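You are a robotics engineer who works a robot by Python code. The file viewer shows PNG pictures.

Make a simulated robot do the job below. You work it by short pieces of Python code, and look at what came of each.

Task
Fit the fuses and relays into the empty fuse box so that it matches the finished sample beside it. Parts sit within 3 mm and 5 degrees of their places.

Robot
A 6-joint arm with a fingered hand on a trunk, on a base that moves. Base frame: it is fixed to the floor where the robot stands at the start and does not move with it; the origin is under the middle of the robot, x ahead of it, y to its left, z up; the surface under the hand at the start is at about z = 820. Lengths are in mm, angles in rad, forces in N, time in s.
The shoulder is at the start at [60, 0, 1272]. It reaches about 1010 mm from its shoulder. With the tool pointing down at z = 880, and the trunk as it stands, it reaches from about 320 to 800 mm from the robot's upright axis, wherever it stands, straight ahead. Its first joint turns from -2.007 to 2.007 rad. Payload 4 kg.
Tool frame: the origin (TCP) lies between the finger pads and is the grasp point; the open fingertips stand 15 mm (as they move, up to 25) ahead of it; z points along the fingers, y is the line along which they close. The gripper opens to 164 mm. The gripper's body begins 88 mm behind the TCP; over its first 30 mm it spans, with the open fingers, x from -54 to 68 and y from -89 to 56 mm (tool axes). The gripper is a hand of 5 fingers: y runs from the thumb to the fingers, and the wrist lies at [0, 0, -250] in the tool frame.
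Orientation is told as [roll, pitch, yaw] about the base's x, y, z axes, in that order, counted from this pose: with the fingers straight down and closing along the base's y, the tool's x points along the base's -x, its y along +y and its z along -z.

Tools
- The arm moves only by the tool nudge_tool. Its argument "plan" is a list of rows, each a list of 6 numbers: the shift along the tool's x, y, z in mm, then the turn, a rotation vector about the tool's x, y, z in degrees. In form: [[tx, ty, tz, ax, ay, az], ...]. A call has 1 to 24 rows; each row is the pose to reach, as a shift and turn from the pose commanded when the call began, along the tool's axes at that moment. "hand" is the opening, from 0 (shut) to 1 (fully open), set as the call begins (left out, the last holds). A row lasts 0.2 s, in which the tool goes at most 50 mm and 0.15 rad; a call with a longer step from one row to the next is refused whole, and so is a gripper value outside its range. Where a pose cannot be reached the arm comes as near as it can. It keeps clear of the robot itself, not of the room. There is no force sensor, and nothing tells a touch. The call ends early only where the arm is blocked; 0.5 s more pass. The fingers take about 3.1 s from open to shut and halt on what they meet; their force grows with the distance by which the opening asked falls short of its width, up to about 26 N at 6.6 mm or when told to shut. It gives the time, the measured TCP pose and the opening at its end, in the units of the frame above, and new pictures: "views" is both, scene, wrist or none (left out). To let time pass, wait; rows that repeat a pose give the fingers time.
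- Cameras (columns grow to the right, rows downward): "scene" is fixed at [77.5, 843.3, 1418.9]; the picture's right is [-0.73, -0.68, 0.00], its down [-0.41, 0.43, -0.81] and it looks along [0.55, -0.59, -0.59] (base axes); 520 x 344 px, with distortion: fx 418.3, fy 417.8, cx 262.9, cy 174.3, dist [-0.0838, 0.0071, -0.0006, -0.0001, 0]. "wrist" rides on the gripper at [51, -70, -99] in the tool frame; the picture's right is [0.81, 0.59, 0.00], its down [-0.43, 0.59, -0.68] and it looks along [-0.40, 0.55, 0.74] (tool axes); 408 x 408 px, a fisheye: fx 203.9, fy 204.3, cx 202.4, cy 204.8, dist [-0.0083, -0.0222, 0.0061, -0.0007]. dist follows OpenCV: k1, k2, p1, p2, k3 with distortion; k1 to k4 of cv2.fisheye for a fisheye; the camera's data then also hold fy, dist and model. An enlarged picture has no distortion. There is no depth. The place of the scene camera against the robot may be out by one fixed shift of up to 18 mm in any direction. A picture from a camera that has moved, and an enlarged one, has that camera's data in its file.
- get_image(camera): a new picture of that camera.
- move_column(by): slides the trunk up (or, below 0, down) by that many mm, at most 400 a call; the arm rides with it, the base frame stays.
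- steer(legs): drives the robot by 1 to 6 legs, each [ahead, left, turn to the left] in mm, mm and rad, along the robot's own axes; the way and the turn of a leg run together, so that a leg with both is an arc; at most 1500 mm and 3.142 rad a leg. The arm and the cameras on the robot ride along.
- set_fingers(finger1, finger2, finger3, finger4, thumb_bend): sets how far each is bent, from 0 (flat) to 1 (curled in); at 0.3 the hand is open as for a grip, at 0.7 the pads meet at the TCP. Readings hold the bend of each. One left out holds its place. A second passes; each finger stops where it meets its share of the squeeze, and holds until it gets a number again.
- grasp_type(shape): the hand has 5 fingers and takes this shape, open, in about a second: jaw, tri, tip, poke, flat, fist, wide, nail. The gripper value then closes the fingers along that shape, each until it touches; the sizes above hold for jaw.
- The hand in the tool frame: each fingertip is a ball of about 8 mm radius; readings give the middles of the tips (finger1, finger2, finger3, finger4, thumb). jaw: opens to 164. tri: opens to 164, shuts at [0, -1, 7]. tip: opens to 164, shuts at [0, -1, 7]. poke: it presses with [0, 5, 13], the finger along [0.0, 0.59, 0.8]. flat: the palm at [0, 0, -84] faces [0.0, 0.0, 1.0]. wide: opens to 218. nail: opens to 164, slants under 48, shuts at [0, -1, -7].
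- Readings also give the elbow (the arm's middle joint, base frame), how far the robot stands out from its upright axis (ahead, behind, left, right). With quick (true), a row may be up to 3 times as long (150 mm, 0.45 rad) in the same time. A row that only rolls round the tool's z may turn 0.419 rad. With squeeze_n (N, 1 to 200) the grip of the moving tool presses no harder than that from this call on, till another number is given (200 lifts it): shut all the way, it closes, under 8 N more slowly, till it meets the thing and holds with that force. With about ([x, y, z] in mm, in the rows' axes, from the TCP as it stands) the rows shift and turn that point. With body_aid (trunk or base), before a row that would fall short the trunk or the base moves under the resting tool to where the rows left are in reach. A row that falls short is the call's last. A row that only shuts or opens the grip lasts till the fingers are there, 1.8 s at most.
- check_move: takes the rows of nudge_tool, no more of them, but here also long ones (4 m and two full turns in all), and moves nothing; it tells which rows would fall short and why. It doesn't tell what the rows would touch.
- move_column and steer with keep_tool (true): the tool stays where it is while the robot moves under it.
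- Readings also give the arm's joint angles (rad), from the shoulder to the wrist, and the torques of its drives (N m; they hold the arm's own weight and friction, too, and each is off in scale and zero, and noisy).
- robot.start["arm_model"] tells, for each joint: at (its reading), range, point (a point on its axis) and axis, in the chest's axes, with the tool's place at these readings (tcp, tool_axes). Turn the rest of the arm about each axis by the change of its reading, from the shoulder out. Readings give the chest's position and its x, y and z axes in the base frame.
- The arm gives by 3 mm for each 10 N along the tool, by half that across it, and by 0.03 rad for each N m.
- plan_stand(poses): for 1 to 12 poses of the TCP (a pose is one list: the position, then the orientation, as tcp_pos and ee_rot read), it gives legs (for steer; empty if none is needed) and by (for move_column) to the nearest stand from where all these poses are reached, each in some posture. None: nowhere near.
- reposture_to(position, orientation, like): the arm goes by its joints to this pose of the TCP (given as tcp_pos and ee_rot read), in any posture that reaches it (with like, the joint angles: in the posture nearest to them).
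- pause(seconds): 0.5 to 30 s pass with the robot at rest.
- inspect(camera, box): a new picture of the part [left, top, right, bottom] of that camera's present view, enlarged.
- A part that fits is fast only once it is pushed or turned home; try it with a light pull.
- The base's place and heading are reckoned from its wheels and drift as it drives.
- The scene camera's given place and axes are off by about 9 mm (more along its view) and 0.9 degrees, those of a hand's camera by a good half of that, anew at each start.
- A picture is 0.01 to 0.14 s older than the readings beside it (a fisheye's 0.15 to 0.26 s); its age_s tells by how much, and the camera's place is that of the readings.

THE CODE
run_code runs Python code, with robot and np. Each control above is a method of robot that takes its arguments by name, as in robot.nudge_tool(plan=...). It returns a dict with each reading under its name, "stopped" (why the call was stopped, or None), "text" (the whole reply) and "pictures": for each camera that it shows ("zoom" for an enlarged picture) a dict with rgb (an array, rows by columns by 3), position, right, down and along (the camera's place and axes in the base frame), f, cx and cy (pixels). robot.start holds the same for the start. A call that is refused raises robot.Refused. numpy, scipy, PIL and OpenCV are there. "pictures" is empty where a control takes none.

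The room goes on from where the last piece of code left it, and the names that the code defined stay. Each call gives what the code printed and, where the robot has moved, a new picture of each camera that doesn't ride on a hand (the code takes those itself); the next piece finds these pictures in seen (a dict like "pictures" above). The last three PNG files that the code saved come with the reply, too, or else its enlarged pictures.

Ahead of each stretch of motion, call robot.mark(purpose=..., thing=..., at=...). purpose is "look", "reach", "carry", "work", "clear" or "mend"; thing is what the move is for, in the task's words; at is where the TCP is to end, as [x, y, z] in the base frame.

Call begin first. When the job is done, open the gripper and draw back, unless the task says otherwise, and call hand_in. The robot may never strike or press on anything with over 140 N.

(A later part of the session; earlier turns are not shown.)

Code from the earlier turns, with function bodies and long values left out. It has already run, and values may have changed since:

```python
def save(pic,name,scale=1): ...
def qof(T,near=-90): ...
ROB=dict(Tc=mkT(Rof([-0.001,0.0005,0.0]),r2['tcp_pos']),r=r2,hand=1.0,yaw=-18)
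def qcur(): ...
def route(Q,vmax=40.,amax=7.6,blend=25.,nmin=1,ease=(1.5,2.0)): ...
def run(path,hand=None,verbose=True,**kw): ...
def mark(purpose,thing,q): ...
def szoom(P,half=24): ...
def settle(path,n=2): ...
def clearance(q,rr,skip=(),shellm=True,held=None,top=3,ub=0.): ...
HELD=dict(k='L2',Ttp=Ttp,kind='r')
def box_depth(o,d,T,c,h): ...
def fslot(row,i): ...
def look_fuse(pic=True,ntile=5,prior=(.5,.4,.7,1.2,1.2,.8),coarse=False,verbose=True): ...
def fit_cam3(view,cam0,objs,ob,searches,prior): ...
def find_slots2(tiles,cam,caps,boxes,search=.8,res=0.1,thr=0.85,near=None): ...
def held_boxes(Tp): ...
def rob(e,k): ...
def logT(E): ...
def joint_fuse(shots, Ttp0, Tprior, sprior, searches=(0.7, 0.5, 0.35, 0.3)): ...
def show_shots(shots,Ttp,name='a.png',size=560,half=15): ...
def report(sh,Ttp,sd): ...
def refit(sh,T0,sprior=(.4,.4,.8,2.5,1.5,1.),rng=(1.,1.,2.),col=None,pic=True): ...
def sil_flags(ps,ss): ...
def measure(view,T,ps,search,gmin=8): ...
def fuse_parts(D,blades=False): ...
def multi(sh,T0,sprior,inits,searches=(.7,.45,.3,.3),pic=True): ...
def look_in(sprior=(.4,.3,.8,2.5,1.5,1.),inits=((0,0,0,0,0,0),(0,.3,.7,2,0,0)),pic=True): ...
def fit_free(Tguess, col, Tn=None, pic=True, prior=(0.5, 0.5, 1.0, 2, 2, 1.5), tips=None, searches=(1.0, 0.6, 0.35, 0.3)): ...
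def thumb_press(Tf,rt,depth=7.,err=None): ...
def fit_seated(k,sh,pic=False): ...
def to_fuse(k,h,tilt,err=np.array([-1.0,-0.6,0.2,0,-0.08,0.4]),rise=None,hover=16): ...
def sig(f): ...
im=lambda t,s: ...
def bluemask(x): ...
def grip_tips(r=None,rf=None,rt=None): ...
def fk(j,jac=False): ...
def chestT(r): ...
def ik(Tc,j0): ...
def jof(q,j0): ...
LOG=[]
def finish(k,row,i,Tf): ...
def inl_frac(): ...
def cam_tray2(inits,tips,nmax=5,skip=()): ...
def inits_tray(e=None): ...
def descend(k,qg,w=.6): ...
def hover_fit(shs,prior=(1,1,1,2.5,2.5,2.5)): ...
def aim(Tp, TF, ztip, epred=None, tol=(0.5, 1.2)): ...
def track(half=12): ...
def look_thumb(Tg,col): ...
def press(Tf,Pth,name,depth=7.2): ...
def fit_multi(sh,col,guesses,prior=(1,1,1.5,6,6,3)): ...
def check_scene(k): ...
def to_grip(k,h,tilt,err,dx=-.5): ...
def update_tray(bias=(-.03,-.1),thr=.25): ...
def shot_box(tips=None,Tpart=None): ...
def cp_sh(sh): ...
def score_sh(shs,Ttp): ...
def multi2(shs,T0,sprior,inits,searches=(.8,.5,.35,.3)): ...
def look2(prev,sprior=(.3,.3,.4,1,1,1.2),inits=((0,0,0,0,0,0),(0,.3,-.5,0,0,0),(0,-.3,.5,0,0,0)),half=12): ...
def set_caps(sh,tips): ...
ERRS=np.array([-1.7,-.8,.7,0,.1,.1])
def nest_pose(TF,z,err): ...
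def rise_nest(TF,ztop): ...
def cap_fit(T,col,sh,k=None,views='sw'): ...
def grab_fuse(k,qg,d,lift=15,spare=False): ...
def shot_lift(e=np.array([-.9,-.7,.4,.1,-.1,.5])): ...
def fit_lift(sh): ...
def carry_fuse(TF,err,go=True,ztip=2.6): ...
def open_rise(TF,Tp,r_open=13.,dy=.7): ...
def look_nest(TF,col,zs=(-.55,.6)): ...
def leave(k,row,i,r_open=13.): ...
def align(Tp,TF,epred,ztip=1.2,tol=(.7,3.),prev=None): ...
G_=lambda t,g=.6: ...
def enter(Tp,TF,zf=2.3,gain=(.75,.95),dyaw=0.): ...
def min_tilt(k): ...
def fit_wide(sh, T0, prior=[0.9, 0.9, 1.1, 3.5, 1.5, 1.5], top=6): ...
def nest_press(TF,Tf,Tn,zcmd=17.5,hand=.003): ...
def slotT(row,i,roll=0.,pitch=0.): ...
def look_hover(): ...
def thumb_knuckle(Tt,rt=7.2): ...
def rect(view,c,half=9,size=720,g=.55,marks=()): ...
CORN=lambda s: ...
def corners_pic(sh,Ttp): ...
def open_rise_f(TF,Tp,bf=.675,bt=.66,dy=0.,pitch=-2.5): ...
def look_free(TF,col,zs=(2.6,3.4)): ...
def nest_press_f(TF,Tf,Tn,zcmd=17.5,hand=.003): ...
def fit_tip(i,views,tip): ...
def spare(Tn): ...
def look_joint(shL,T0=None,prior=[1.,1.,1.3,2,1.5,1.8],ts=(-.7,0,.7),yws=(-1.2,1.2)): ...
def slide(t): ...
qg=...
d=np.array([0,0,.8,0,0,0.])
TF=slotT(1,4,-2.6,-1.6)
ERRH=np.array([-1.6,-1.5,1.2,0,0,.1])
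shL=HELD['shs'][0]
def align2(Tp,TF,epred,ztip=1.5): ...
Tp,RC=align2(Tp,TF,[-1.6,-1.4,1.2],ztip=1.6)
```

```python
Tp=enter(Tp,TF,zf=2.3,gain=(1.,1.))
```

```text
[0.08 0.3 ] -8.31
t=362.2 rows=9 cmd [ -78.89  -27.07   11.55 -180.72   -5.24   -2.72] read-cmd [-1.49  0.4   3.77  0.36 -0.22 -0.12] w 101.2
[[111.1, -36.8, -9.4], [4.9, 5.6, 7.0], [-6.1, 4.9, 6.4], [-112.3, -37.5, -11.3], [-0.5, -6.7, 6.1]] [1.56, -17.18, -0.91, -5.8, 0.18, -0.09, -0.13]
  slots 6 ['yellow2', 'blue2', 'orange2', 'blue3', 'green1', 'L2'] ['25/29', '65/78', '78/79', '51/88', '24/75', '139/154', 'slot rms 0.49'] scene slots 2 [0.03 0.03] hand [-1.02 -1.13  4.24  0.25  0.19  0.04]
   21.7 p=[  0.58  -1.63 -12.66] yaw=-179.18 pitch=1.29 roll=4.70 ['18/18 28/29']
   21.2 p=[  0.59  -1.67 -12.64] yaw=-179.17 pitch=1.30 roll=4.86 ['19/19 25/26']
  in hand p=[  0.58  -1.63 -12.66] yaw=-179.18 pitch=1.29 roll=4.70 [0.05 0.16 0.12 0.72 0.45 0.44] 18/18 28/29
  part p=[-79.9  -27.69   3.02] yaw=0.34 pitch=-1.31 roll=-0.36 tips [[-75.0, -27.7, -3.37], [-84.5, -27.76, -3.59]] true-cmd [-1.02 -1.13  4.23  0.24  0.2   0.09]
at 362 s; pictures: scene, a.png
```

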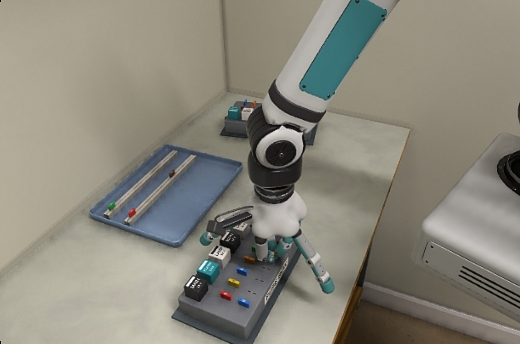

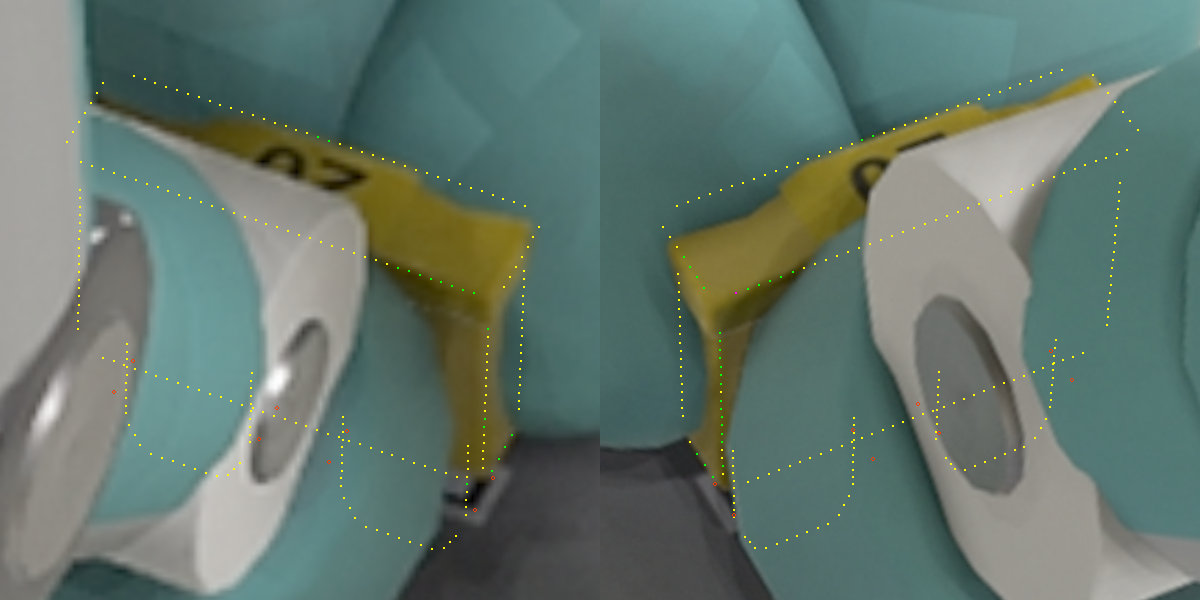

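```python
if open_rise_f(fslot(1,4),Tp,bf=.676):
    Tf,shF=look_free(fslot(1,4),'yellow',zs=(2.7,3.4))
```

```text
t=362.9 rows=2 cmd [ -78.89  -27.07   15.23 -180.72   -5.24   -2.72] read-cmd [-1.49  0.08  0.5   0.31 -0.11 -0.  ] w 101.2
   [[111.1, -36.8, -9.4], [8.8, 12.0, 6.5], [-8.0, 10.4, 7.0], [-112.3, -37.5, -11.3], [0.2, -12.4, 6.4]] [0.02, 0.67, 0.67, 0.0, 0.68]
t=365.8 rows=8 cmd [ -78.95  -27.48   30.38 -180.72   -0.2    -2.59] read-cmd [-0.98 -0.07  0.64  0.2  -0.12 -0.04] w 99.2
   [[111.1, -36.8, -9.4], [8.8, 12.0, 6.5], [-8.7, 12.0, 6.5], [-112.3, -37.5, -11.3], [0.4, -15.9, 6.8]] [0.02, 0.67, 0.67, 0.0, 0.66]
  slots 6 ['yellow2', 'blue2', 'L2', 'orange2', 'blue3', 'M1'] ['22/25', '42/65', '151/151', '66/73', '64/88', '118/131', 'slot rms 0.87'] scene slots 2 [0.03 0.03] hand [-0.96 -1.46  1.46  0.08  0.01 -0.1 ]
   170 p=[-80.11 -28.12   3.03] yaw=-0.60 pitch=0.61 roll=-1.40 [80, 90] [80, 90]
   170 p=[-80.12 -28.12   3.03] yaw=-0.61 pitch=0.62 roll=-1.40 [80, 90] [80, 90]
   170 p=[-80.11 -28.12   3.02] yaw=-0.60 pitch=0.61 roll=-1.39 [80, 90] [80, 90]
   170 p=[-80.11 -28.12   3.02] yaw=-0.60 pitch=0.62 roll=-1.38 [80, 90] [80, 90]
at 366 s; pictures: scene, a.png
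```

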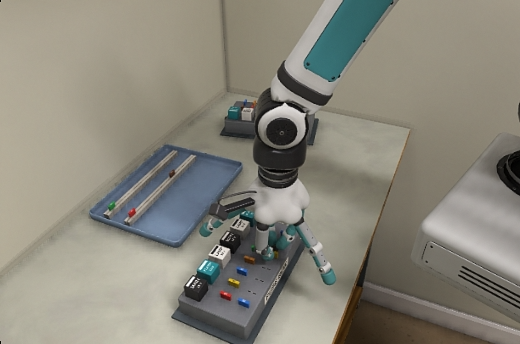

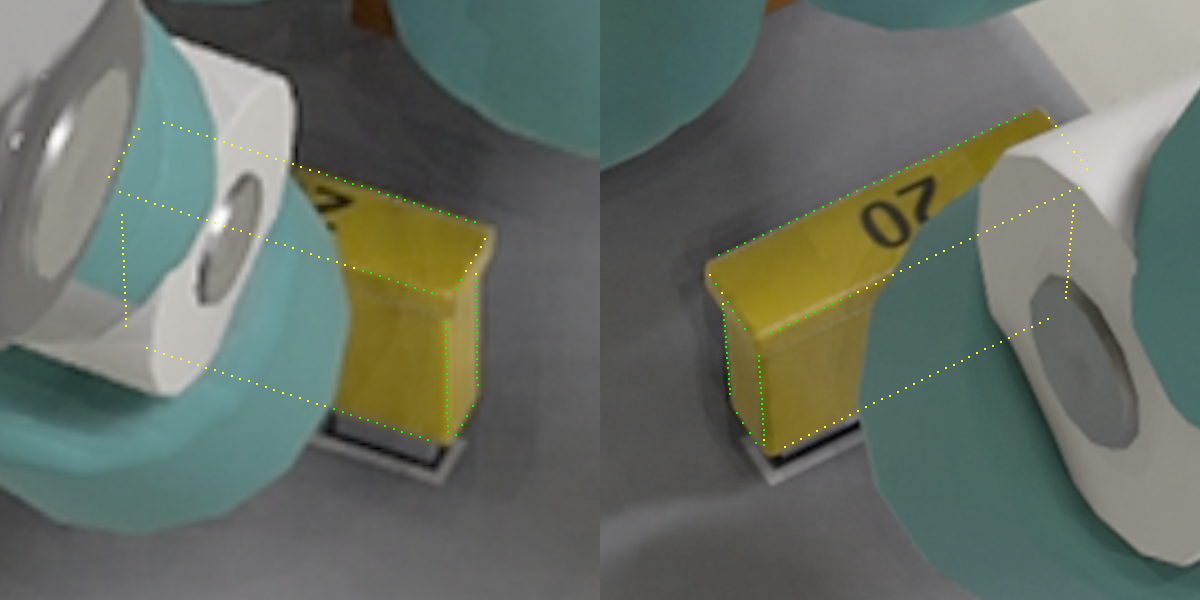

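```python
nest_press_f(fslot(1,4),Tf,shF['Tn'])
Tf,shF=look_nest(fslot(1,4),'yellow'); print(clearance(qof(shF['Tn'],-180),8,ub=max(ROB['r']['bend'][0],.02)))
```

```text
t=367.7 rows=7 cmd [ -79.29  -27.36   17.5  -180.72   -0.2    -2.59] read-cmd [-1.48 -1.5   6.02  0.2  -0.06 -0.16] w 0.0
   [-0.34  0.13] [[102.3, -33.3, -2.5], [6.7, 5.3, 9.4], [-4.1, 3.6, 10.7], [-106.4, -34.0, -5.5], [0.3, -5.1, 5.1]] [0.15, 0.68, 0.67, 0.12, 0.7] [2.07, -14.25, -0.96, -3.74, 0.3, -0.05, -0.12]
  slots 5 ['yellow2', 'blue2', 'orange2', 'blue3', 'L2', 'green1'] ['21/25', '49/65', '62/74', '56/88', '149/151', '50/74', 'slot rms 0.47'] scene slots 2 [0.03 0.02] hand [-0.87 -1.64  6.08  0.14  0.18 -0.07]
  hand z 23.58
   93 p=[-80.1  -27.62  -0.59] yaw=-0.58 pitch=0.36 roll=-7.85 [53, 41] [53, 40]
   93 p=[-80.09 -27.62  -0.58] yaw=-0.57 pitch=0.31 roll=-7.79 [53, 40] [53, 40]
[(2.3, 'L2'), (3.2, 'orange1'), (4.8, 'M1')]
at 368 s; pictures: scene, a.png
```

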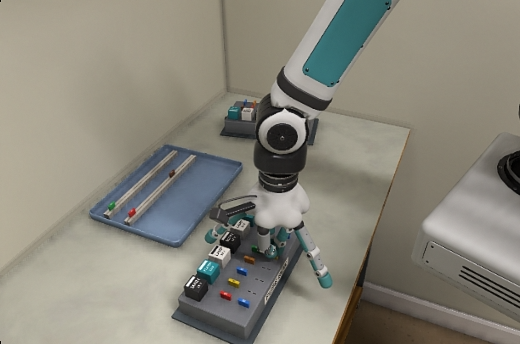

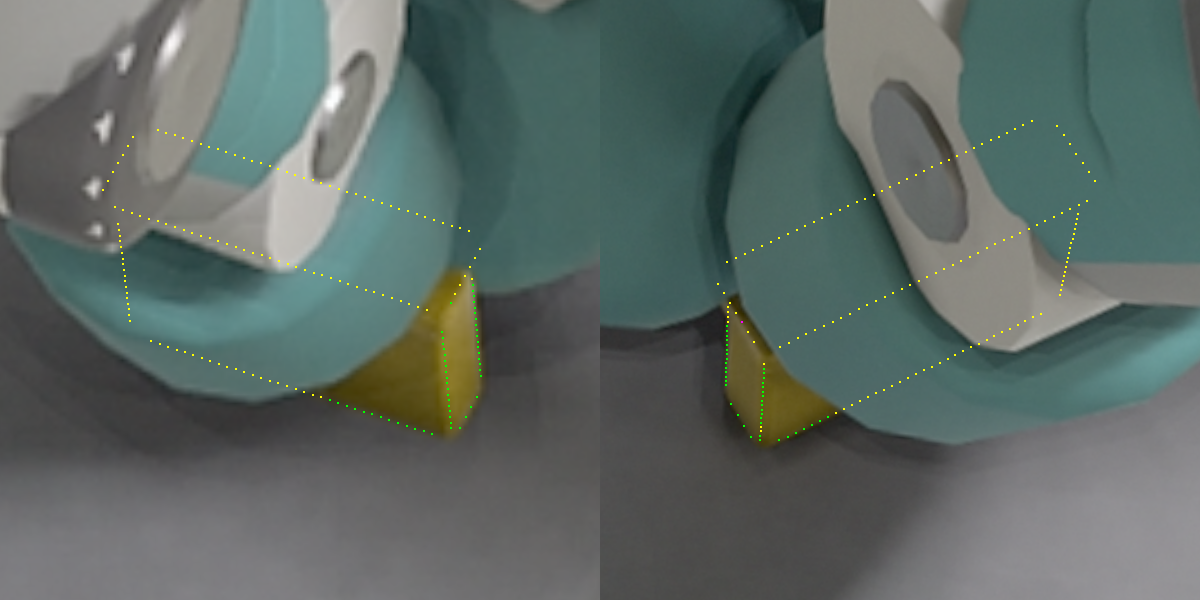

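```python
if leave('yellow1',1,4):
    ROB['err']=ERRS.copy(); update_tray()
    qg,d=to_grip('red3',9.5,0.,np.array([-.7,-1.,.2,0,-.1,.45]),dx=-.3)
    print(qg,d)
    try:
        print(clearance(qg,8,ub=.2,skip=('red3','rail1')))
    except Exception as e: print('clr',e)
```

```text
t=369.3 rows=6 cmd [ -79.29  -27.36   52.   -180.72   -0.2    -2.59] read-cmd [-0.89 -1.27  0.42  0.2  -0.12 -0.04] w 10.5
  slots 6 ['yellow2', 'blue2', 'L2', 'orange2', 'blue3', 'M1'] ['25/25', '27/65', '152/152', '58/73', '63/86', '133/151', 'slot rms 0.42'] scene slots 2 [0.03 0.02] hand [-1.18 -1.25  0.63  0.13 -0.05 -0.09]
   yellow top [-80.18 -28.03  11.55] p=[-80.05 -28.16  -0.72] yaw=0.47 pitch=-0.60 roll=-0.62 [127, 75] [126, 74] [0.03 0.04 0.06]
   green1 top [-47.88 -28.12  11.91] p=[-47.93 -27.97  -0.36] yaw=0.34 pitch=0.24 roll=0.70 [81] [81] [0.14 0.26 0.3 ]
   orange2 top [-48.13  -0.06  11.73] p=[-48.13  -0.02  -0.54] yaw=0.03 pitch=0.01 roll=0.20 [138] [138] [0.14 0.25 0.3 ]
   red2 top [-48.   -56.    11.75] p=[-48.   -56.    -0.52] yaw=0.00 pitch=0.00 roll=0.00 [0] [0] [0.3 0.3 1.5]
   orange1 top [-80.28 -56.02  11.66] p=[-80.25 -56.07  -0.61] yaw=-0.11 pitch=-0.14 roll=-0.20 [105] [104] [0.12 0.27 0.3 ]
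  SEATED
  tray shift [-0.02  0.02  0.01] 3 max res 0.18
   red3 in place [-0.   -0.15 -0.  ] [90] [85]
19 [(10.2, 'red3'), (12.0, 'L1')] [(-0.5, 'rail1'), (3.2, 'red3'), (11.7, 'table')] every row is in reach
t=373.3 rows=19 cmd [249.37 -36.46 -14.13 -88.25   0.1   -0.45] read-cmd [-0.18 -0.28 -0.71 -0.25  0.07  0.16] w 17.5
   [[112.4, -36.0, -10.3], [10.2, 12.9, 6.8], [-9.9, 13.9, 7.1], [-113.0, -35.9, -11.6], [-0.2, -17.4, 6.8]] [-0.497, 1.196, 0.0, 0.857, 0.002, 1.082, 0.155]
   ['red3', 'green2'] ['73/76', '48/50', '38/40', '73/73'] 0.97 1 true-cmd [ 0.49 -1.06  0.15  0.07 -0.08  0.32]
   red3 in place [ 0.11 -0.15 -0.  ] [71] [67]
  off the planned grip [ 1.19 -0.06 -0.05  0.07  0.02 -0.13]
[248.67206529 -37.45761446 -13.93       -88.24658688   0.           0.        ] [ 1.18743613 -0.05530731 -0.05178883  0.06590109  0.02116294 -0.12512545]
[(11.5, 'table'), (15.9, 'rimD'), (22.5, 'green2')]
at 373 s; pictures: scene, a.png
```

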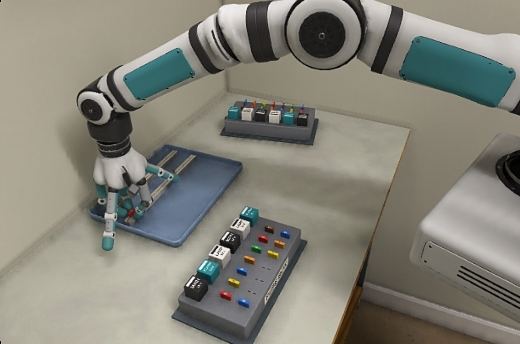

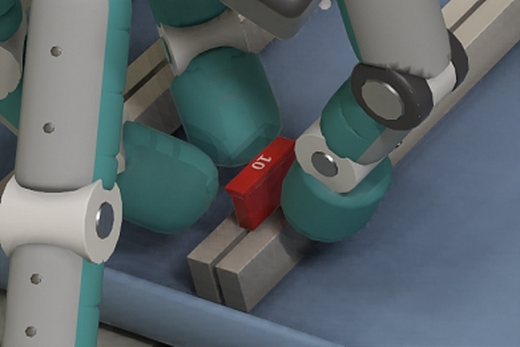

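```python
import inspect as _i
d=np.array([.5,0,0,0,0,0.])
grab_fuse('red3',qg,d,spare=True); shL=shot_lift(); Tp=fit_lift(shL); shL=HELD['sh']
```

```text
t=374.8 rows=1 cmd [249.37 -36.46 -14.13 -88.25   0.1   -0.45] read-cmd [-0.28 -0.24 -0.61 -0.25  0.07  0.16] w 2.9
   [[5.3, 7.1, 5.5], [-5.8, 7.7, 4.8]] [0.0, -7.2, 5.6] [0.15, 0.7, 0.7, 0.15, 0.69]
   [[5.3, 7.1, 5.5], [-5.8, 7.7, 4.8]] [0.0, -7.2, 5.6] [0.07, 0.7, 0.7, 0.03, 0.69]
t=377.2 rows=7 cmd [249.37 -36.46   0.87 -88.25   0.1   -0.45] read-cmd [-0.14 -1.76 -1.71 -0.25  0.07  0.16] w 101.1
   [[5.3, 7.1, 5.5], [-5.8, 7.7, 4.8]] [0.0, -7.2, 5.6] [0.04, 0.7, 0.7, 0.03, 0.69]
  tray not seen
  roll from tips -1.8
  coarse [-0.7 -0.7 -2.3  0.   0.   0. ] [ 2.7 -1.6 -0.7]
   51.4 p=[ -0.11  -1.18 -12.76] yaw=-179.69 pitch=0.25 roll=1.57 ['57/63 44/51']
   46.4 p=[  0.01  -1.22 -13.47] yaw=-179.24 pitch=0.59 roll=0.58 ['60/65 34/44']
   45.4 p=[  0.1   -1.03 -13.68] yaw=-179.13 pitch=0.67 roll=0.36 ['60/63 35/43']
   44.9 p=[  0.11  -1.03 -13.69] yaw=-179.16 pitch=0.64 roll=0.39 ['59/62 35/44']
  in hand p=[ -0.11  -1.18 -12.76] yaw=-179.69 pitch=0.25 roll=1.57 [0.18 0.38 0.49 0.29 0.28 0.42] 57/63 44/51
  part p=[247.35 -37.15 -11.38] yaw=91.85 pitch=0.06 roll=1.51 tips [[247.03, -32.41, -17.89], [247.33, -41.91, -17.88]] true-cmd [-0.85 -0.81  0.51 -0.21  0.09  0.4 ]
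at 377 s; pictures: scene, a.png
```

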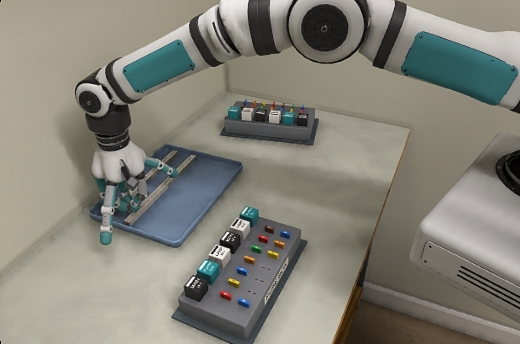

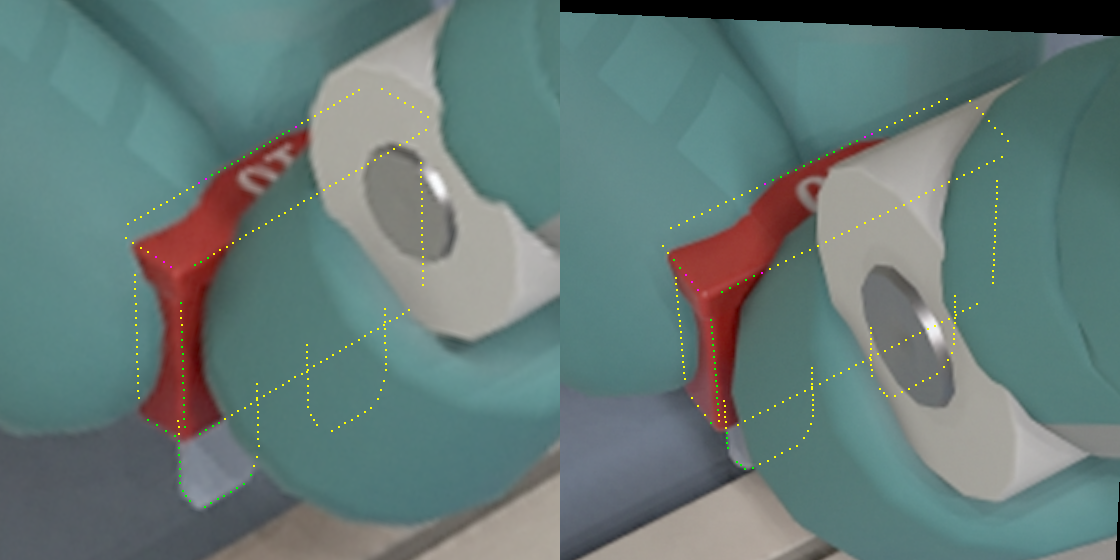

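```python
TF=slotT(1,3,-3.5,-2.2); print(ERRH)
carry_fuse(TF,ERRH); Tp=look_joint(shL)
```

```text
[-1.6 -1.5  1.2  0.   0.   0.1]
18 [ -79.4    2.    20.7 -180.3   -5.1   -2.5] [(4.1, 'yellow1')] entered [(-1.6, 'box'), (0.6, 'yellow1'), (2.6, 'L2')] [(0.3, 'box'), (3.1, 'L2'), (4.2, 'yellow1')] every row is in reach
t=380.9 rows=18 cmd [ -79.41    2.01   20.67 -180.33   -5.07   -2.55] read-cmd [-1.67 -1.97  0.45 -0.01 -0.27  0.28] w 101.1
[0.04, 0.7, 0.7, 0.03, 0.69] [[111.0, -35.9, -9.6], [5.3, 7.1, 5.5], [-5.8, 7.7, 4.8], [-111.6, -35.4, -11.1], [0.0, -7.2, 5.6]] [-0.796, 0.431, 0.0, 2.192, -0.195, 0.534, 2.229]
  slots 4 ['red1', 'yellow2', 'blue3', 'blue2', 'orange2', 'L2'] ['21/25', '69/73', '34/39', '64/72', '58/75', '130/135', 'slot rms 0.57'] scene slots 2 [ 0.02 -0.06] hand [-1.87 -1.39  0.02 -0.09 -0.14  0.4 ]
   79.2 p=[ -0.03  -0.84 -13.14] yaw=-179.55 pitch=0.02 roll=1.83 ['57/60 46/49', '22/23 43/50']
   78.9 p=[ -0.03  -0.84 -13.14] yaw=-179.60 pitch=0.05 roll=1.83 ['57/60 46/49', '22/23 43/50']
   78.8 p=[ -0.04  -0.84 -13.14] yaw=-179.64 pitch=0.08 roll=1.83 ['57/60 46/49', '22/23 43/50']
   78.8 p=[ -0.03  -0.84 -13.13] yaw=-179.56 pitch=0.02 roll=1.83 ['57/60 46/49', '22/23 42/50']
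  in hand p=[ -0.03  -0.84 -13.14] yaw=-179.55 pitch=0.02 roll=1.83 [0.04 0.09 0.11 0.21 0.23 0.3 ] 22/23 43/50
  part p=[-80.71   0.3    7.65] yaw=0.08 pitch=-1.95 roll=-3.34 tips [[-75.74, -0.08, 1.32], [-85.24, -0.09, 1.0]] true-cmd [-1.79 -1.37  0.12 -0.13 -0.1   0.57]
at 381 s; pictures: scene, a.png
```

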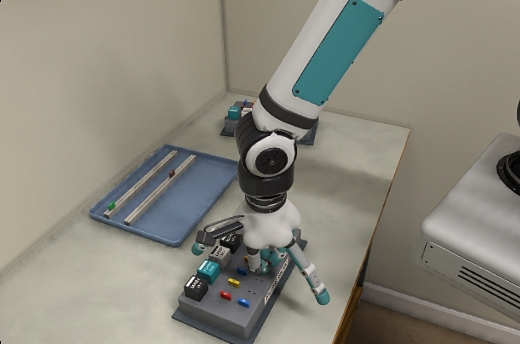

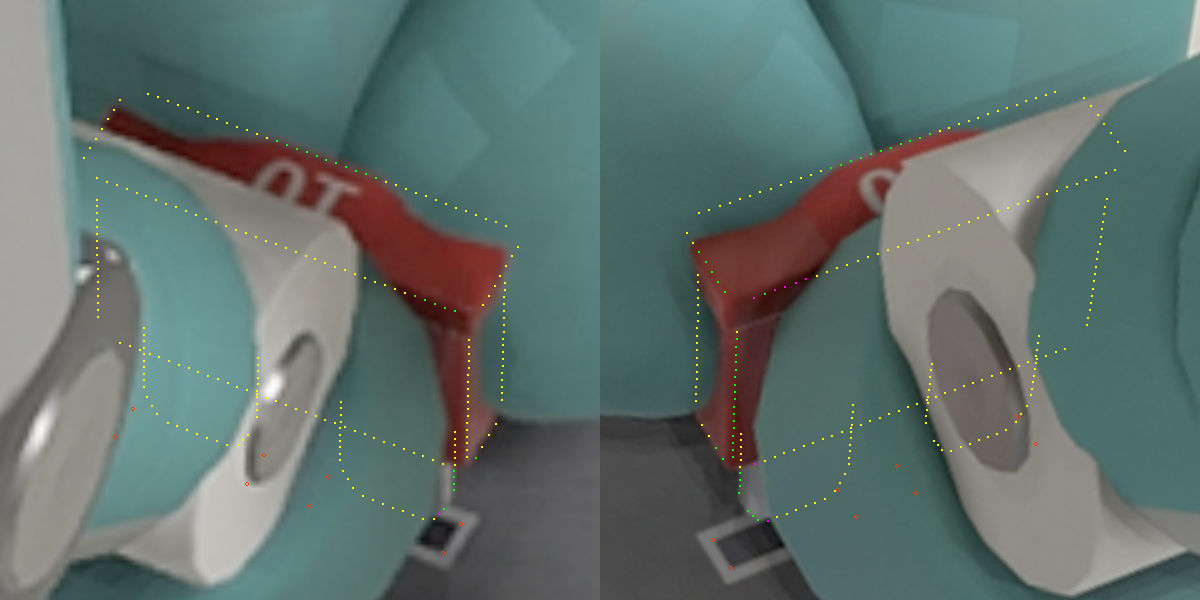

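```python
shL=HELD['shs'][0]
Tp=look_joint(shL,ts=(-.6,0,.6,1.2),yws=(-.8,.8),prior=[.7,.7,.9,2,1.5,1.8]); RC=corners_pic(HELD['sh'],HELD['Ttp'])
```

```text
slots 4 ['red1', 'yellow2', 'blue3', 'blue2', 'orange2', 'L2'] ['21/25', '67/73', '34/39', '63/74', '71/75', '132/135', 'slot rms 0.55'] scene slots 2 [ 0.03 -0.06] hand [-1.83 -1.38  0.09 -0.14 -0.11  0.54]
   72.1 p=[ -0.13  -0.94 -12.91] yaw=-179.76 pitch=0.47 roll=1.55 ['58/62 45/51', '25/27 45/52']
   71.9 p=[ -0.14  -0.93 -12.93] yaw=-179.89 pitch=0.58 roll=1.59 ['60/62 40/48', '25/27 46/54']
   70.8 p=[ -0.11  -0.91 -12.97] yaw=-179.84 pitch=0.40 roll=1.65 ['59/63 45/51', '22/26 45/53']
   70.6 p=[ -0.1   -0.88 -13.02] yaw=-179.75 pitch=0.40 roll=1.79 ['57/60 45/50', '23/26 45/52']
  in hand p=[ -0.13  -0.94 -12.91] yaw=-179.76 pitch=0.47 roll=1.55 [0.04 0.08 0.1  0.21 0.2  0.29] 25/27 45/52
  part p=[-80.62   0.41   7.9 ] yaw=-0.22 pitch=-1.45 roll=-3.61 tips [[-75.71, -0.01, 1.54], [-85.21, 0.02, 1.29]] true-cmd [-1.78 -1.37  0.16 -0.17 -0.09  0.65]
vs {'A': [367, 203], 'B': [367, 241], 'C': [360, 470], 'E': [330, 410], 'F': [331, 527], 'G': [303, 555], 'H': [419, 366]}
vw {'A': [368, 187], 'B': [365, 228], 'C': [353, 471], 'E': [384, 413], 'F': [374, 529], 'G': [399, 557], 'H': [298, 368]}
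at 381 s; pictures: a.png
```

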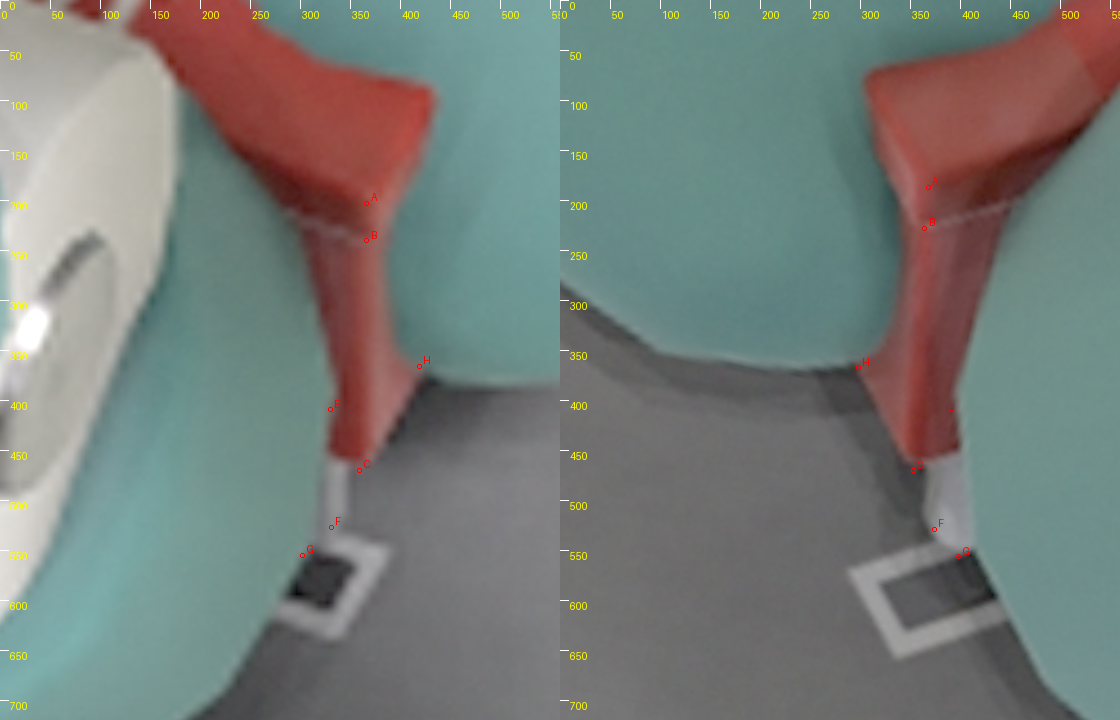

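```python
Tp=enter(Tp,TF,zf=1.9,gain=(1.,1.))
```

```text
[ 0.46 -0.  ] -9.2
t=382.8 rows=9 cmd [ -78.95    1.86   11.47 -180.33   -5.07   -2.55] read-cmd [-0.17 -0.66  3.85 -0.   -0.16  0.28] w 101.1
[[111.0, -35.9, -9.6], [5.3, 7.1, 5.5], [-5.8, 7.7, 4.8], [-111.6, -35.4, -11.1], [0.0, -7.2, 5.6]] [2.5, -17.78, -0.77, -5.9, 0.15, -0.16, -0.14]
  slots 4 ['red1', 'yellow2', 'blue3', 'blue2', 'orange2', 'L2'] ['25/31', '74/80', '34/40', '60/82', '75/83', '128/132', 'slot rms 0.33'] scene slots 2 [ 0.04 -0.06] hand [-1.35 -1.23  4.12 -0.1  -0.07  0.34]
   28.1 p=[ -0.01  -0.97 -12.46] yaw=-179.81 pitch=0.86 roll=3.92 ['21/22 46/48']
   27.3 p=[  0.    -0.97 -12.48] yaw=-179.76 pitch=0.80 roll=4.10 ['19/20 46/47']
  in hand p=[ -0.01  -0.97 -12.46] yaw=-179.81 pitch=0.86 roll=3.92 [0.05 0.11 0.11 0.51 0.42 0.42] 21/22 46/48
  part p=[-79.81   0.48   3.08] yaw=-0.22 pitch=-1.38 roll=-1.19 tips [[-74.9, 0.32, -3.3], [-84.4, 0.36, -3.53]] true-cmd [-1.36 -1.24  4.09 -0.1  -0.05  0.33]
at 383 s; pictures: scene, a.png
```

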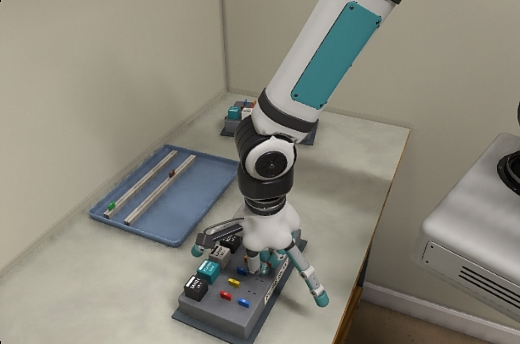

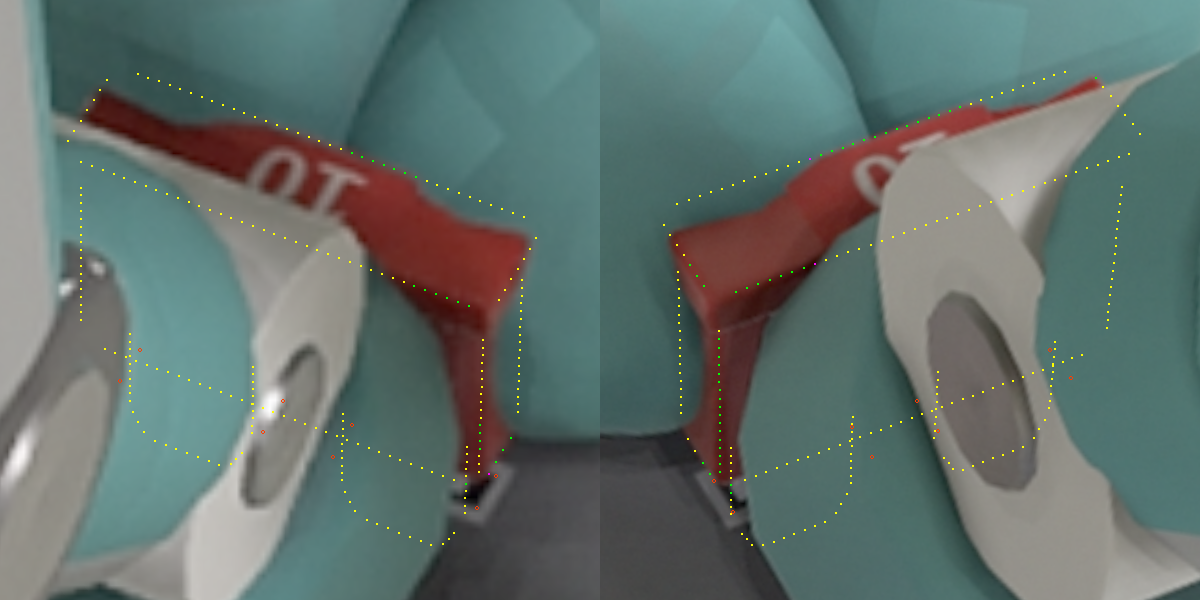

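```python
if open_rise_f(fslot(1,3),Tp,bf=.676): Tf,shF=look_free(fslot(1,3),'red',zs=(2.7,3.4))
```

```text
t=383.4 rows=2 cmd [ -78.95    1.86   15.71 -180.33   -5.07   -2.55] read-cmd [-1.28 -1.15  1.11  0.06 -0.27  0.39] w 101.1
   [[111.0, -35.9, -9.6], [8.0, 11.8, 6.2], [-9.0, 12.5, 6.9], [-111.6, -35.4, -11.1], [0.2, -16.2, 6.3]] [0.04, 0.67, 0.67, 0.03, 0.65]
t=386.1 rows=8 cmd [ -78.78    0.57   30.45 -180.33    0.05   -2.83] read-cmd [-1.12 -1.43  0.97 -0.13 -0.31  0.25] w 98.9
   [[111.0, -35.9, -9.6], [8.0, 11.8, 6.2], [-9.0, 11.9, 6.2], [-111.6, -35.4, -11.1], [0.2, -16.2, 6.3]] [0.04, 0.67, 0.67, 0.03, 0.66]
  slots 4 ['red1', 'yellow2', 'blue3', 'blue2', 'L2', 'orange2'] ['21/25', '63/65', '26/31', '49/73', '153/154', '74/74', 'slot rms 0.65'] scene slots 2 [ 0.02 -0.07] hand [-1.3  -2.09  1.   -0.2  -0.17  0.29]
   170 p=[-79.86  -0.14   3.11] yaw=-0.56 pitch=-0.71 roll=-0.59 [79, 99] [79, 91]
   170 p=[-79.86  -0.14   3.12] yaw=-0.56 pitch=-0.71 roll=-0.59 [78, 100] [78, 92]
   170 p=[-79.86  -0.14   3.11] yaw=-0.56 pitch=-0.71 roll=-0.57 [79, 100] [79, 91]
   170 p=[-79.85  -0.14   3.12] yaw=-0.55 pitch=-0.73 roll=-0.60 [78, 100] [78, 92]
at 386 s; pictures: scene, a.png
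```

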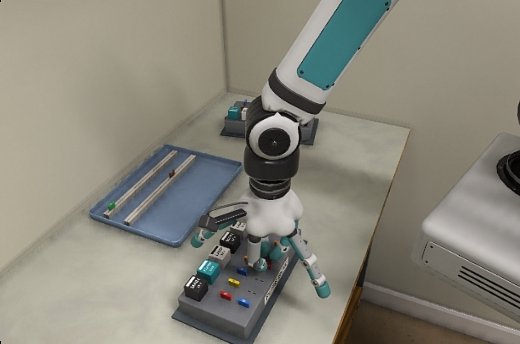

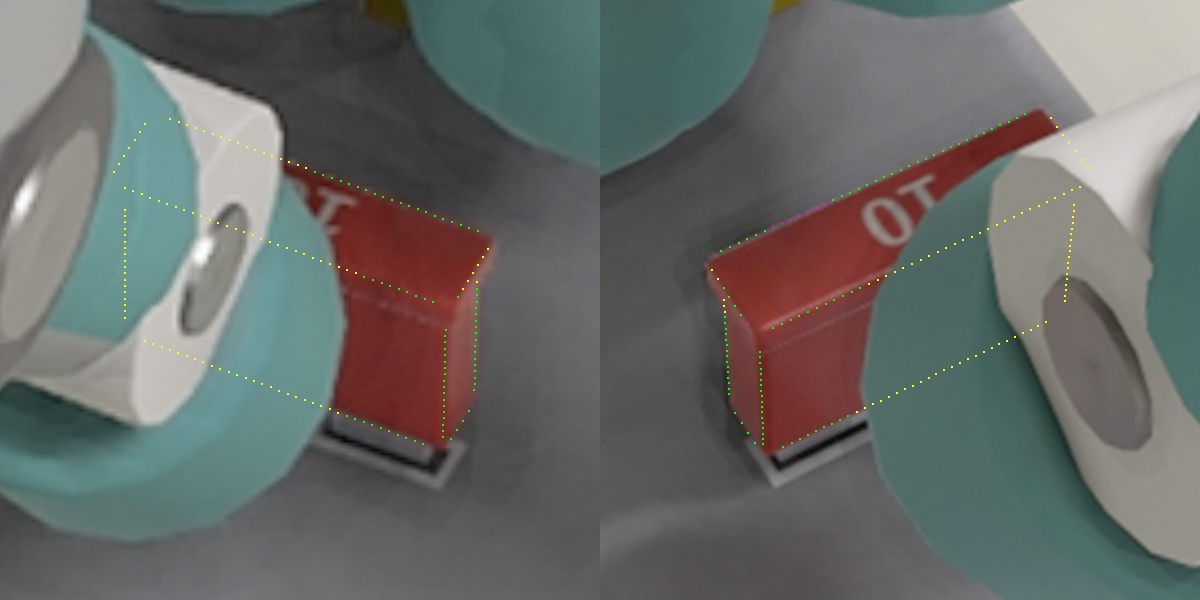

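```python
nest_press_f(fslot(1,3),Tf,shF['Tn']); Tf,shF=look_nest(fslot(1,3),'red')
```

```text
t=388.0 rows=7 cmd [ -78.97    1.07   17.5  -180.33    0.05   -2.83] read-cmd [-0.36 -1.49  7.02 -0.07 -0.08 -0.21] w 0.0
   [-0.19  0.51] [[104.3, -34.1, -5.6], [4.0, 4.4, 9.8], [-7.8, 4.7, 9.5], [-105.1, -34.6, -4.8], [-1.2, -6.3, 4.9]] [0.14, 0.67, 0.68, 0.13, 0.69] [2.12, -11.11, -0.51, -1.76, 0.15, 0.24, -0.12]
  slots 4 ['red1', 'yellow2', 'blue3', 'blue2', 'L2', 'orange2'] ['25/29', '63/70', '25/31', '54/74', '153/154', '65/74', 'slot rms 0.32'] scene slots 2 [ 0.02 -0.06] hand [-0.4  -1.01  7.76 -0.19 -0.08  0.09]
  hand z 25.26
   56 p=[-79.66   0.51   1.68] yaw=0.94 pitch=0.63 roll=-15.80 [44, 17] [43, 13]
   54 p=[-79.68   0.49   1.67] yaw=1.03 pitch=0.44 roll=-16.78 [43, 18] [42, 12]
at 388 s; pictures: scene, a.png
```

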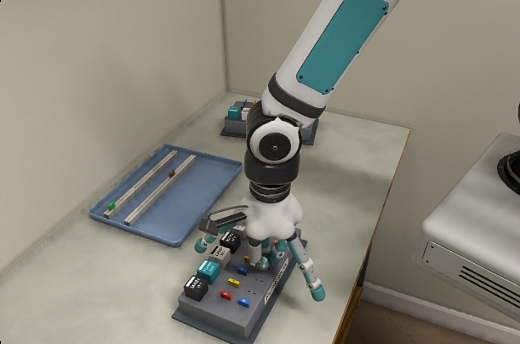

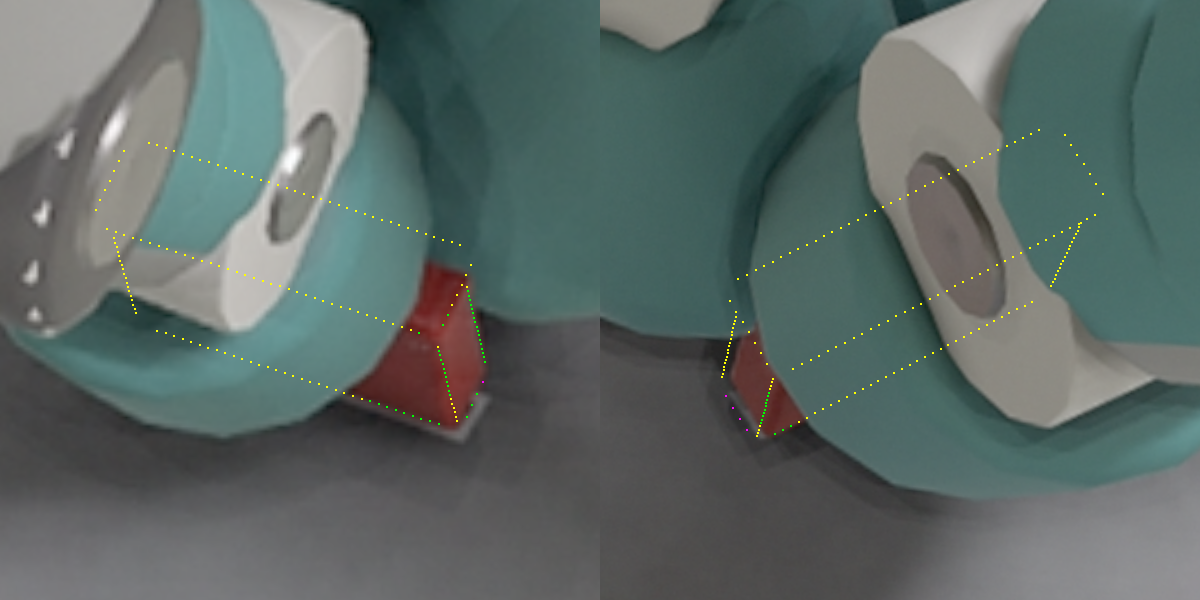

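```python
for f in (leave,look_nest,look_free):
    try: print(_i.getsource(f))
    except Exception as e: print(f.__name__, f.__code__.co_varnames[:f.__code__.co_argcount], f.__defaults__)
import dis
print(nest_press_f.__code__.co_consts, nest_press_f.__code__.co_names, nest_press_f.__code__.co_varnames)
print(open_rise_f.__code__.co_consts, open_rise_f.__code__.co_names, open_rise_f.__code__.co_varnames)
print(set(l[0] for l in LOG))
save(szoom(np.array([-80,0,10.]),30),'a.png',1)
```

```text
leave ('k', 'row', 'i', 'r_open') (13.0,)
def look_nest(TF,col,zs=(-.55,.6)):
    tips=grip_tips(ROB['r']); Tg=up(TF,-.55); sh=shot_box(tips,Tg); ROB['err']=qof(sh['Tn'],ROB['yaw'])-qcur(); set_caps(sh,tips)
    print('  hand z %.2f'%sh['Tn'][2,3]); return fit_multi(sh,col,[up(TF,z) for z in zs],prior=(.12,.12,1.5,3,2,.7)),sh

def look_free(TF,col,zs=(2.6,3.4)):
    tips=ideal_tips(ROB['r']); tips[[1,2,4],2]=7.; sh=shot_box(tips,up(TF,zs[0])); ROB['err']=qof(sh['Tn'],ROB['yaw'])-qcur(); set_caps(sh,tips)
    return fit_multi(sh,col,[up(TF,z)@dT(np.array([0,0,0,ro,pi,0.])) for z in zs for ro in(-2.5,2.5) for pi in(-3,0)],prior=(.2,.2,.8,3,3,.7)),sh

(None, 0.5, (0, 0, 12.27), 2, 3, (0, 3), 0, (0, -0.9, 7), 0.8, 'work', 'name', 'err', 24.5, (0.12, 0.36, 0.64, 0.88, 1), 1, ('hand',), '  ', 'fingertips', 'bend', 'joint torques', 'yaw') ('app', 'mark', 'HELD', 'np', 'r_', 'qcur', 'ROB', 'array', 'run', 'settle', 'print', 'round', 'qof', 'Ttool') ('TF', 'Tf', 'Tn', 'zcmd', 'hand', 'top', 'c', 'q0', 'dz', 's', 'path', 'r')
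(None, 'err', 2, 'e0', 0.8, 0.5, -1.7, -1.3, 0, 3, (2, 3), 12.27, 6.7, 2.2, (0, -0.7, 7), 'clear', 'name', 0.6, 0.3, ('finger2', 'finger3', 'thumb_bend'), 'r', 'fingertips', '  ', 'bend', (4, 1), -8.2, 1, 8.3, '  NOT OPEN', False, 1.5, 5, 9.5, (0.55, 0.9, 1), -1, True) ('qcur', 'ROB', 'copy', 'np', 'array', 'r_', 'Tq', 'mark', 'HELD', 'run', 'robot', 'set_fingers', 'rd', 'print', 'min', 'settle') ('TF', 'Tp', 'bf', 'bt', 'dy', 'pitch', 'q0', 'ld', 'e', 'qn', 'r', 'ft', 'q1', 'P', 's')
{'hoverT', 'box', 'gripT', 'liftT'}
at 388 s; pictures: a.png
```

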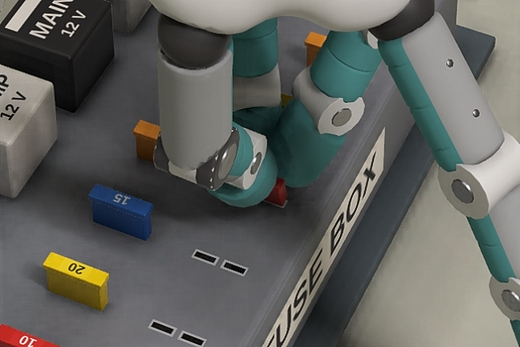

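```python
q0=qcur(); mark('mend',HELD['name'],np.array([q0[0]-1.3,q0[1]-2,29.5,0,0,0]))
q1=q0+[0,-.6,6.6,0,0,0]
r=run([q0+(q1-q0)*.6,q1]); print(r['fingertips'],r['bend'])
q2=q1+[0,-.3,4.6,0,0,0]
r=run(settle(np.array([q1+(q2-q1)*s for s in(.1,.45,.85,1)]),3),hand=(16.5-8)/82); print(r['fingertips'],r['bend'])
Tf,shF=look_free(fslot(1,3),'red',zs=(.5,2.,3.))
```

```text
t=388.9 rows=2 cmd [ -78.97    0.47   24.1  -180.33    0.05   -2.83] read-cmd [ 0.41 -2.08  0.62 -0.13 -0.36  0.25] w 0.0
[[99.7, -31.9, 0.4], [2.7, 3.7, 8.8], [-7.4, 4.3, 7.8], [-98.6, -31.5, -0.4], [0.5, -6.4, 4.1]] [0.18, 0.69, 0.69, 0.18, 0.69]
t=391.4 rows=7 cmd [ -78.97    0.17   28.7  -180.33    0.05   -2.83] read-cmd [-1.55 -1.67  0.92 -0.08 -0.36  0.31] w 17.3
[[111.6, -36.8, -10.1], [10.3, 12.8, 6.5], [-10.1, 12.7, 6.7], [-110.9, -36.3, -9.1], [0.3, -16.8, 7.7]] [0.0, 0.65, 0.66, 0.0, 0.66]
  slots 4 ['red1', 'yellow2', 'blue3', 'blue2', 'L2', 'orange2'] ['21/25', '56/65', '5/31', '55/73', '146/154', '68/74', 'slot rms 0.52'] scene slots 2 [0.02 0.  ] hand [-1.93 -1.92  0.85 -0.2  -0.25  0.38]
   164 p=[-80.08   0.03   3.25] yaw=-0.66 pitch=-2.89 roll=-1.81 [66, 104] [65, 99]
   163 p=[-80.08   0.04   3.26] yaw=-0.67 pitch=-2.86 roll=-1.85 [65, 105] [64, 99]
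   163 p=[-80.07   0.04   3.28] yaw=-0.63 pitch=-2.84 roll=-1.90 [65, 106] [64, 99]
   163 p=[-80.08   0.04   3.27] yaw=-0.67 pitch=-2.87 roll=-1.84 [66, 103] [65, 98]
at 391 s; pictures: scene, a.png
```

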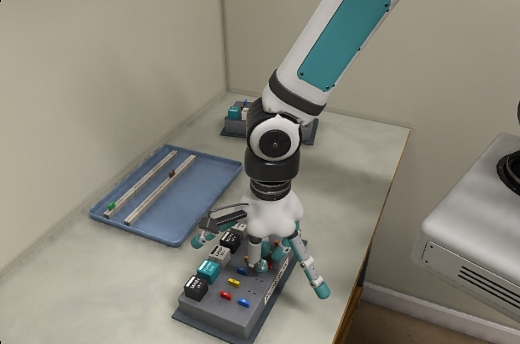

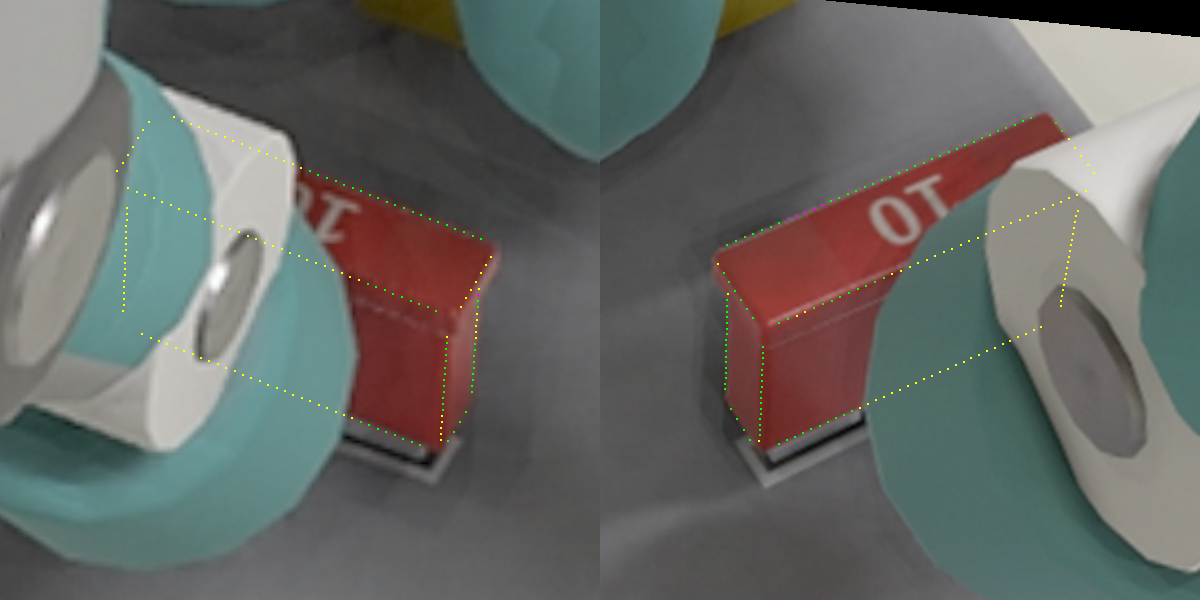

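```python
q0=qcur(); mark('work',HELD['name'],np.array([-80.3,-1.3,24,0,0,0]))
r=run([q0+[-.2,0,1.2,0,0,0]]*3,hand=.003); print(r['fingertips'],r['bend'])
Tf,shF=look_nest(fslot(1,3),'red',zs=(2.8,3.4))
```

```text
t=392.5 rows=3 cmd [ -79.17    0.17   29.9  -180.33    0.05   -2.83] read-cmd [-0.18 -2.26  0.22 -0.19 -0.31  0.25] w 0.0
[[111.6, -36.8, -10.1], [5.9, 7.5, 10.8], [-7.0, 7.1, 10.8], [-108.2, -34.9, -6.1], [0.3, -6.7, 6.8]] [0.0, 0.66, 0.66, 0.08, 0.7]
  slots 4 ['red1', 'yellow2', 'blue3', 'blue2', 'L2', 'orange2'] ['21/25', '57/65', '9/31', '55/73', '153/154', '65/74', 'slot rms 0.67'] scene slots 2 [ 0.02 -0.06] hand [-1.5  -1.28  0.96 -0.19 -0.31  0.43]
  hand z 30.86
   87 p=[-80.08   0.05   3.3 ] yaw=-0.11 pitch=-2.65 roll=-3.13 [42, 47] [40, 47]
   86 p=[-80.08   0.05   3.31] yaw=-0.14 pitch=-2.61 roll=-3.14 [41, 47] [39, 47]
at 392 s; pictures: scene, a.png
```

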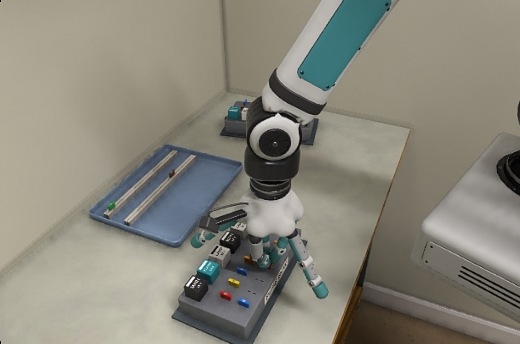

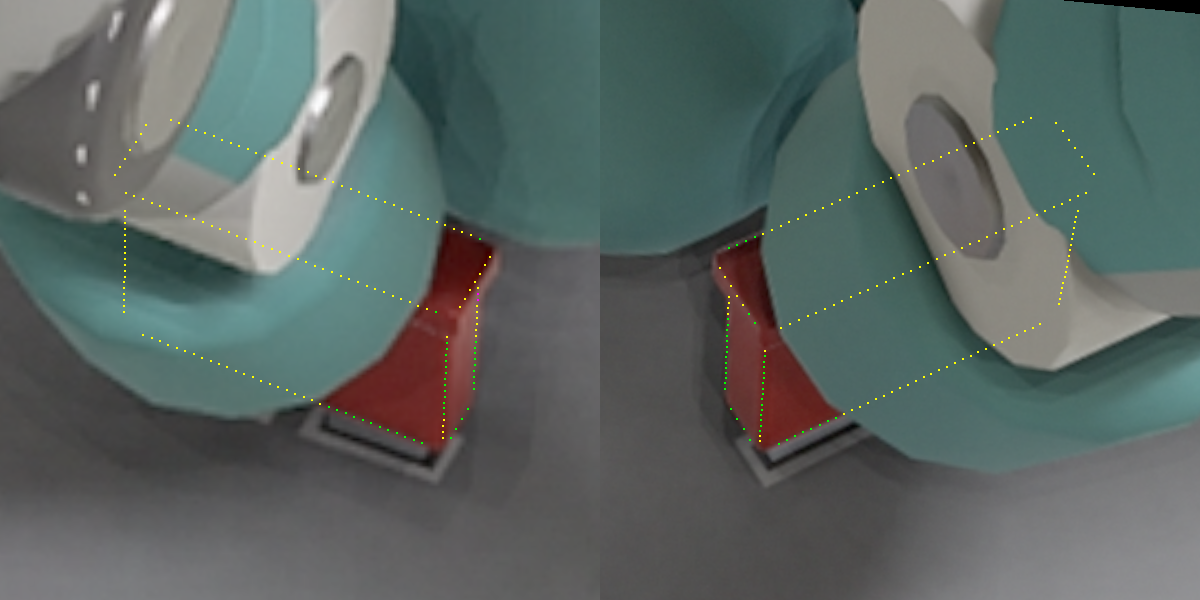

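```python
r=robot.get_image(camera='wrist'); print(r['text'][:1500]); print(r.keys())
print(ROB['r'].keys() if isinstance(ROB['r'],dict) else type(ROB['r']))
from PIL import Image
Image.fromarray(r['pictures']['wrist']['rgb']).resize((816,816),Image.LANCZOS).save('b.png')
save(szoom(np.array([-80,0,20.]),35),'a.png',1)
```

```text
taken
dict_keys(['stopped', 'text', 'taken', 'pictures'])
dict_keys(['stopped', 'time', 'tcp_pos', 'ee_rot', 'gripper_width', 'shape', 'bend', 'fingertips', 'joint angles', 'joint torques', 'elbow', "joints allow a turn about the tool's z of", 'trunk travel left (down, up)', 'robot x, y, heading', 'stands out', 'chest position', 'chest axes'])
at 392 s; pictures: b.png, a.png
```

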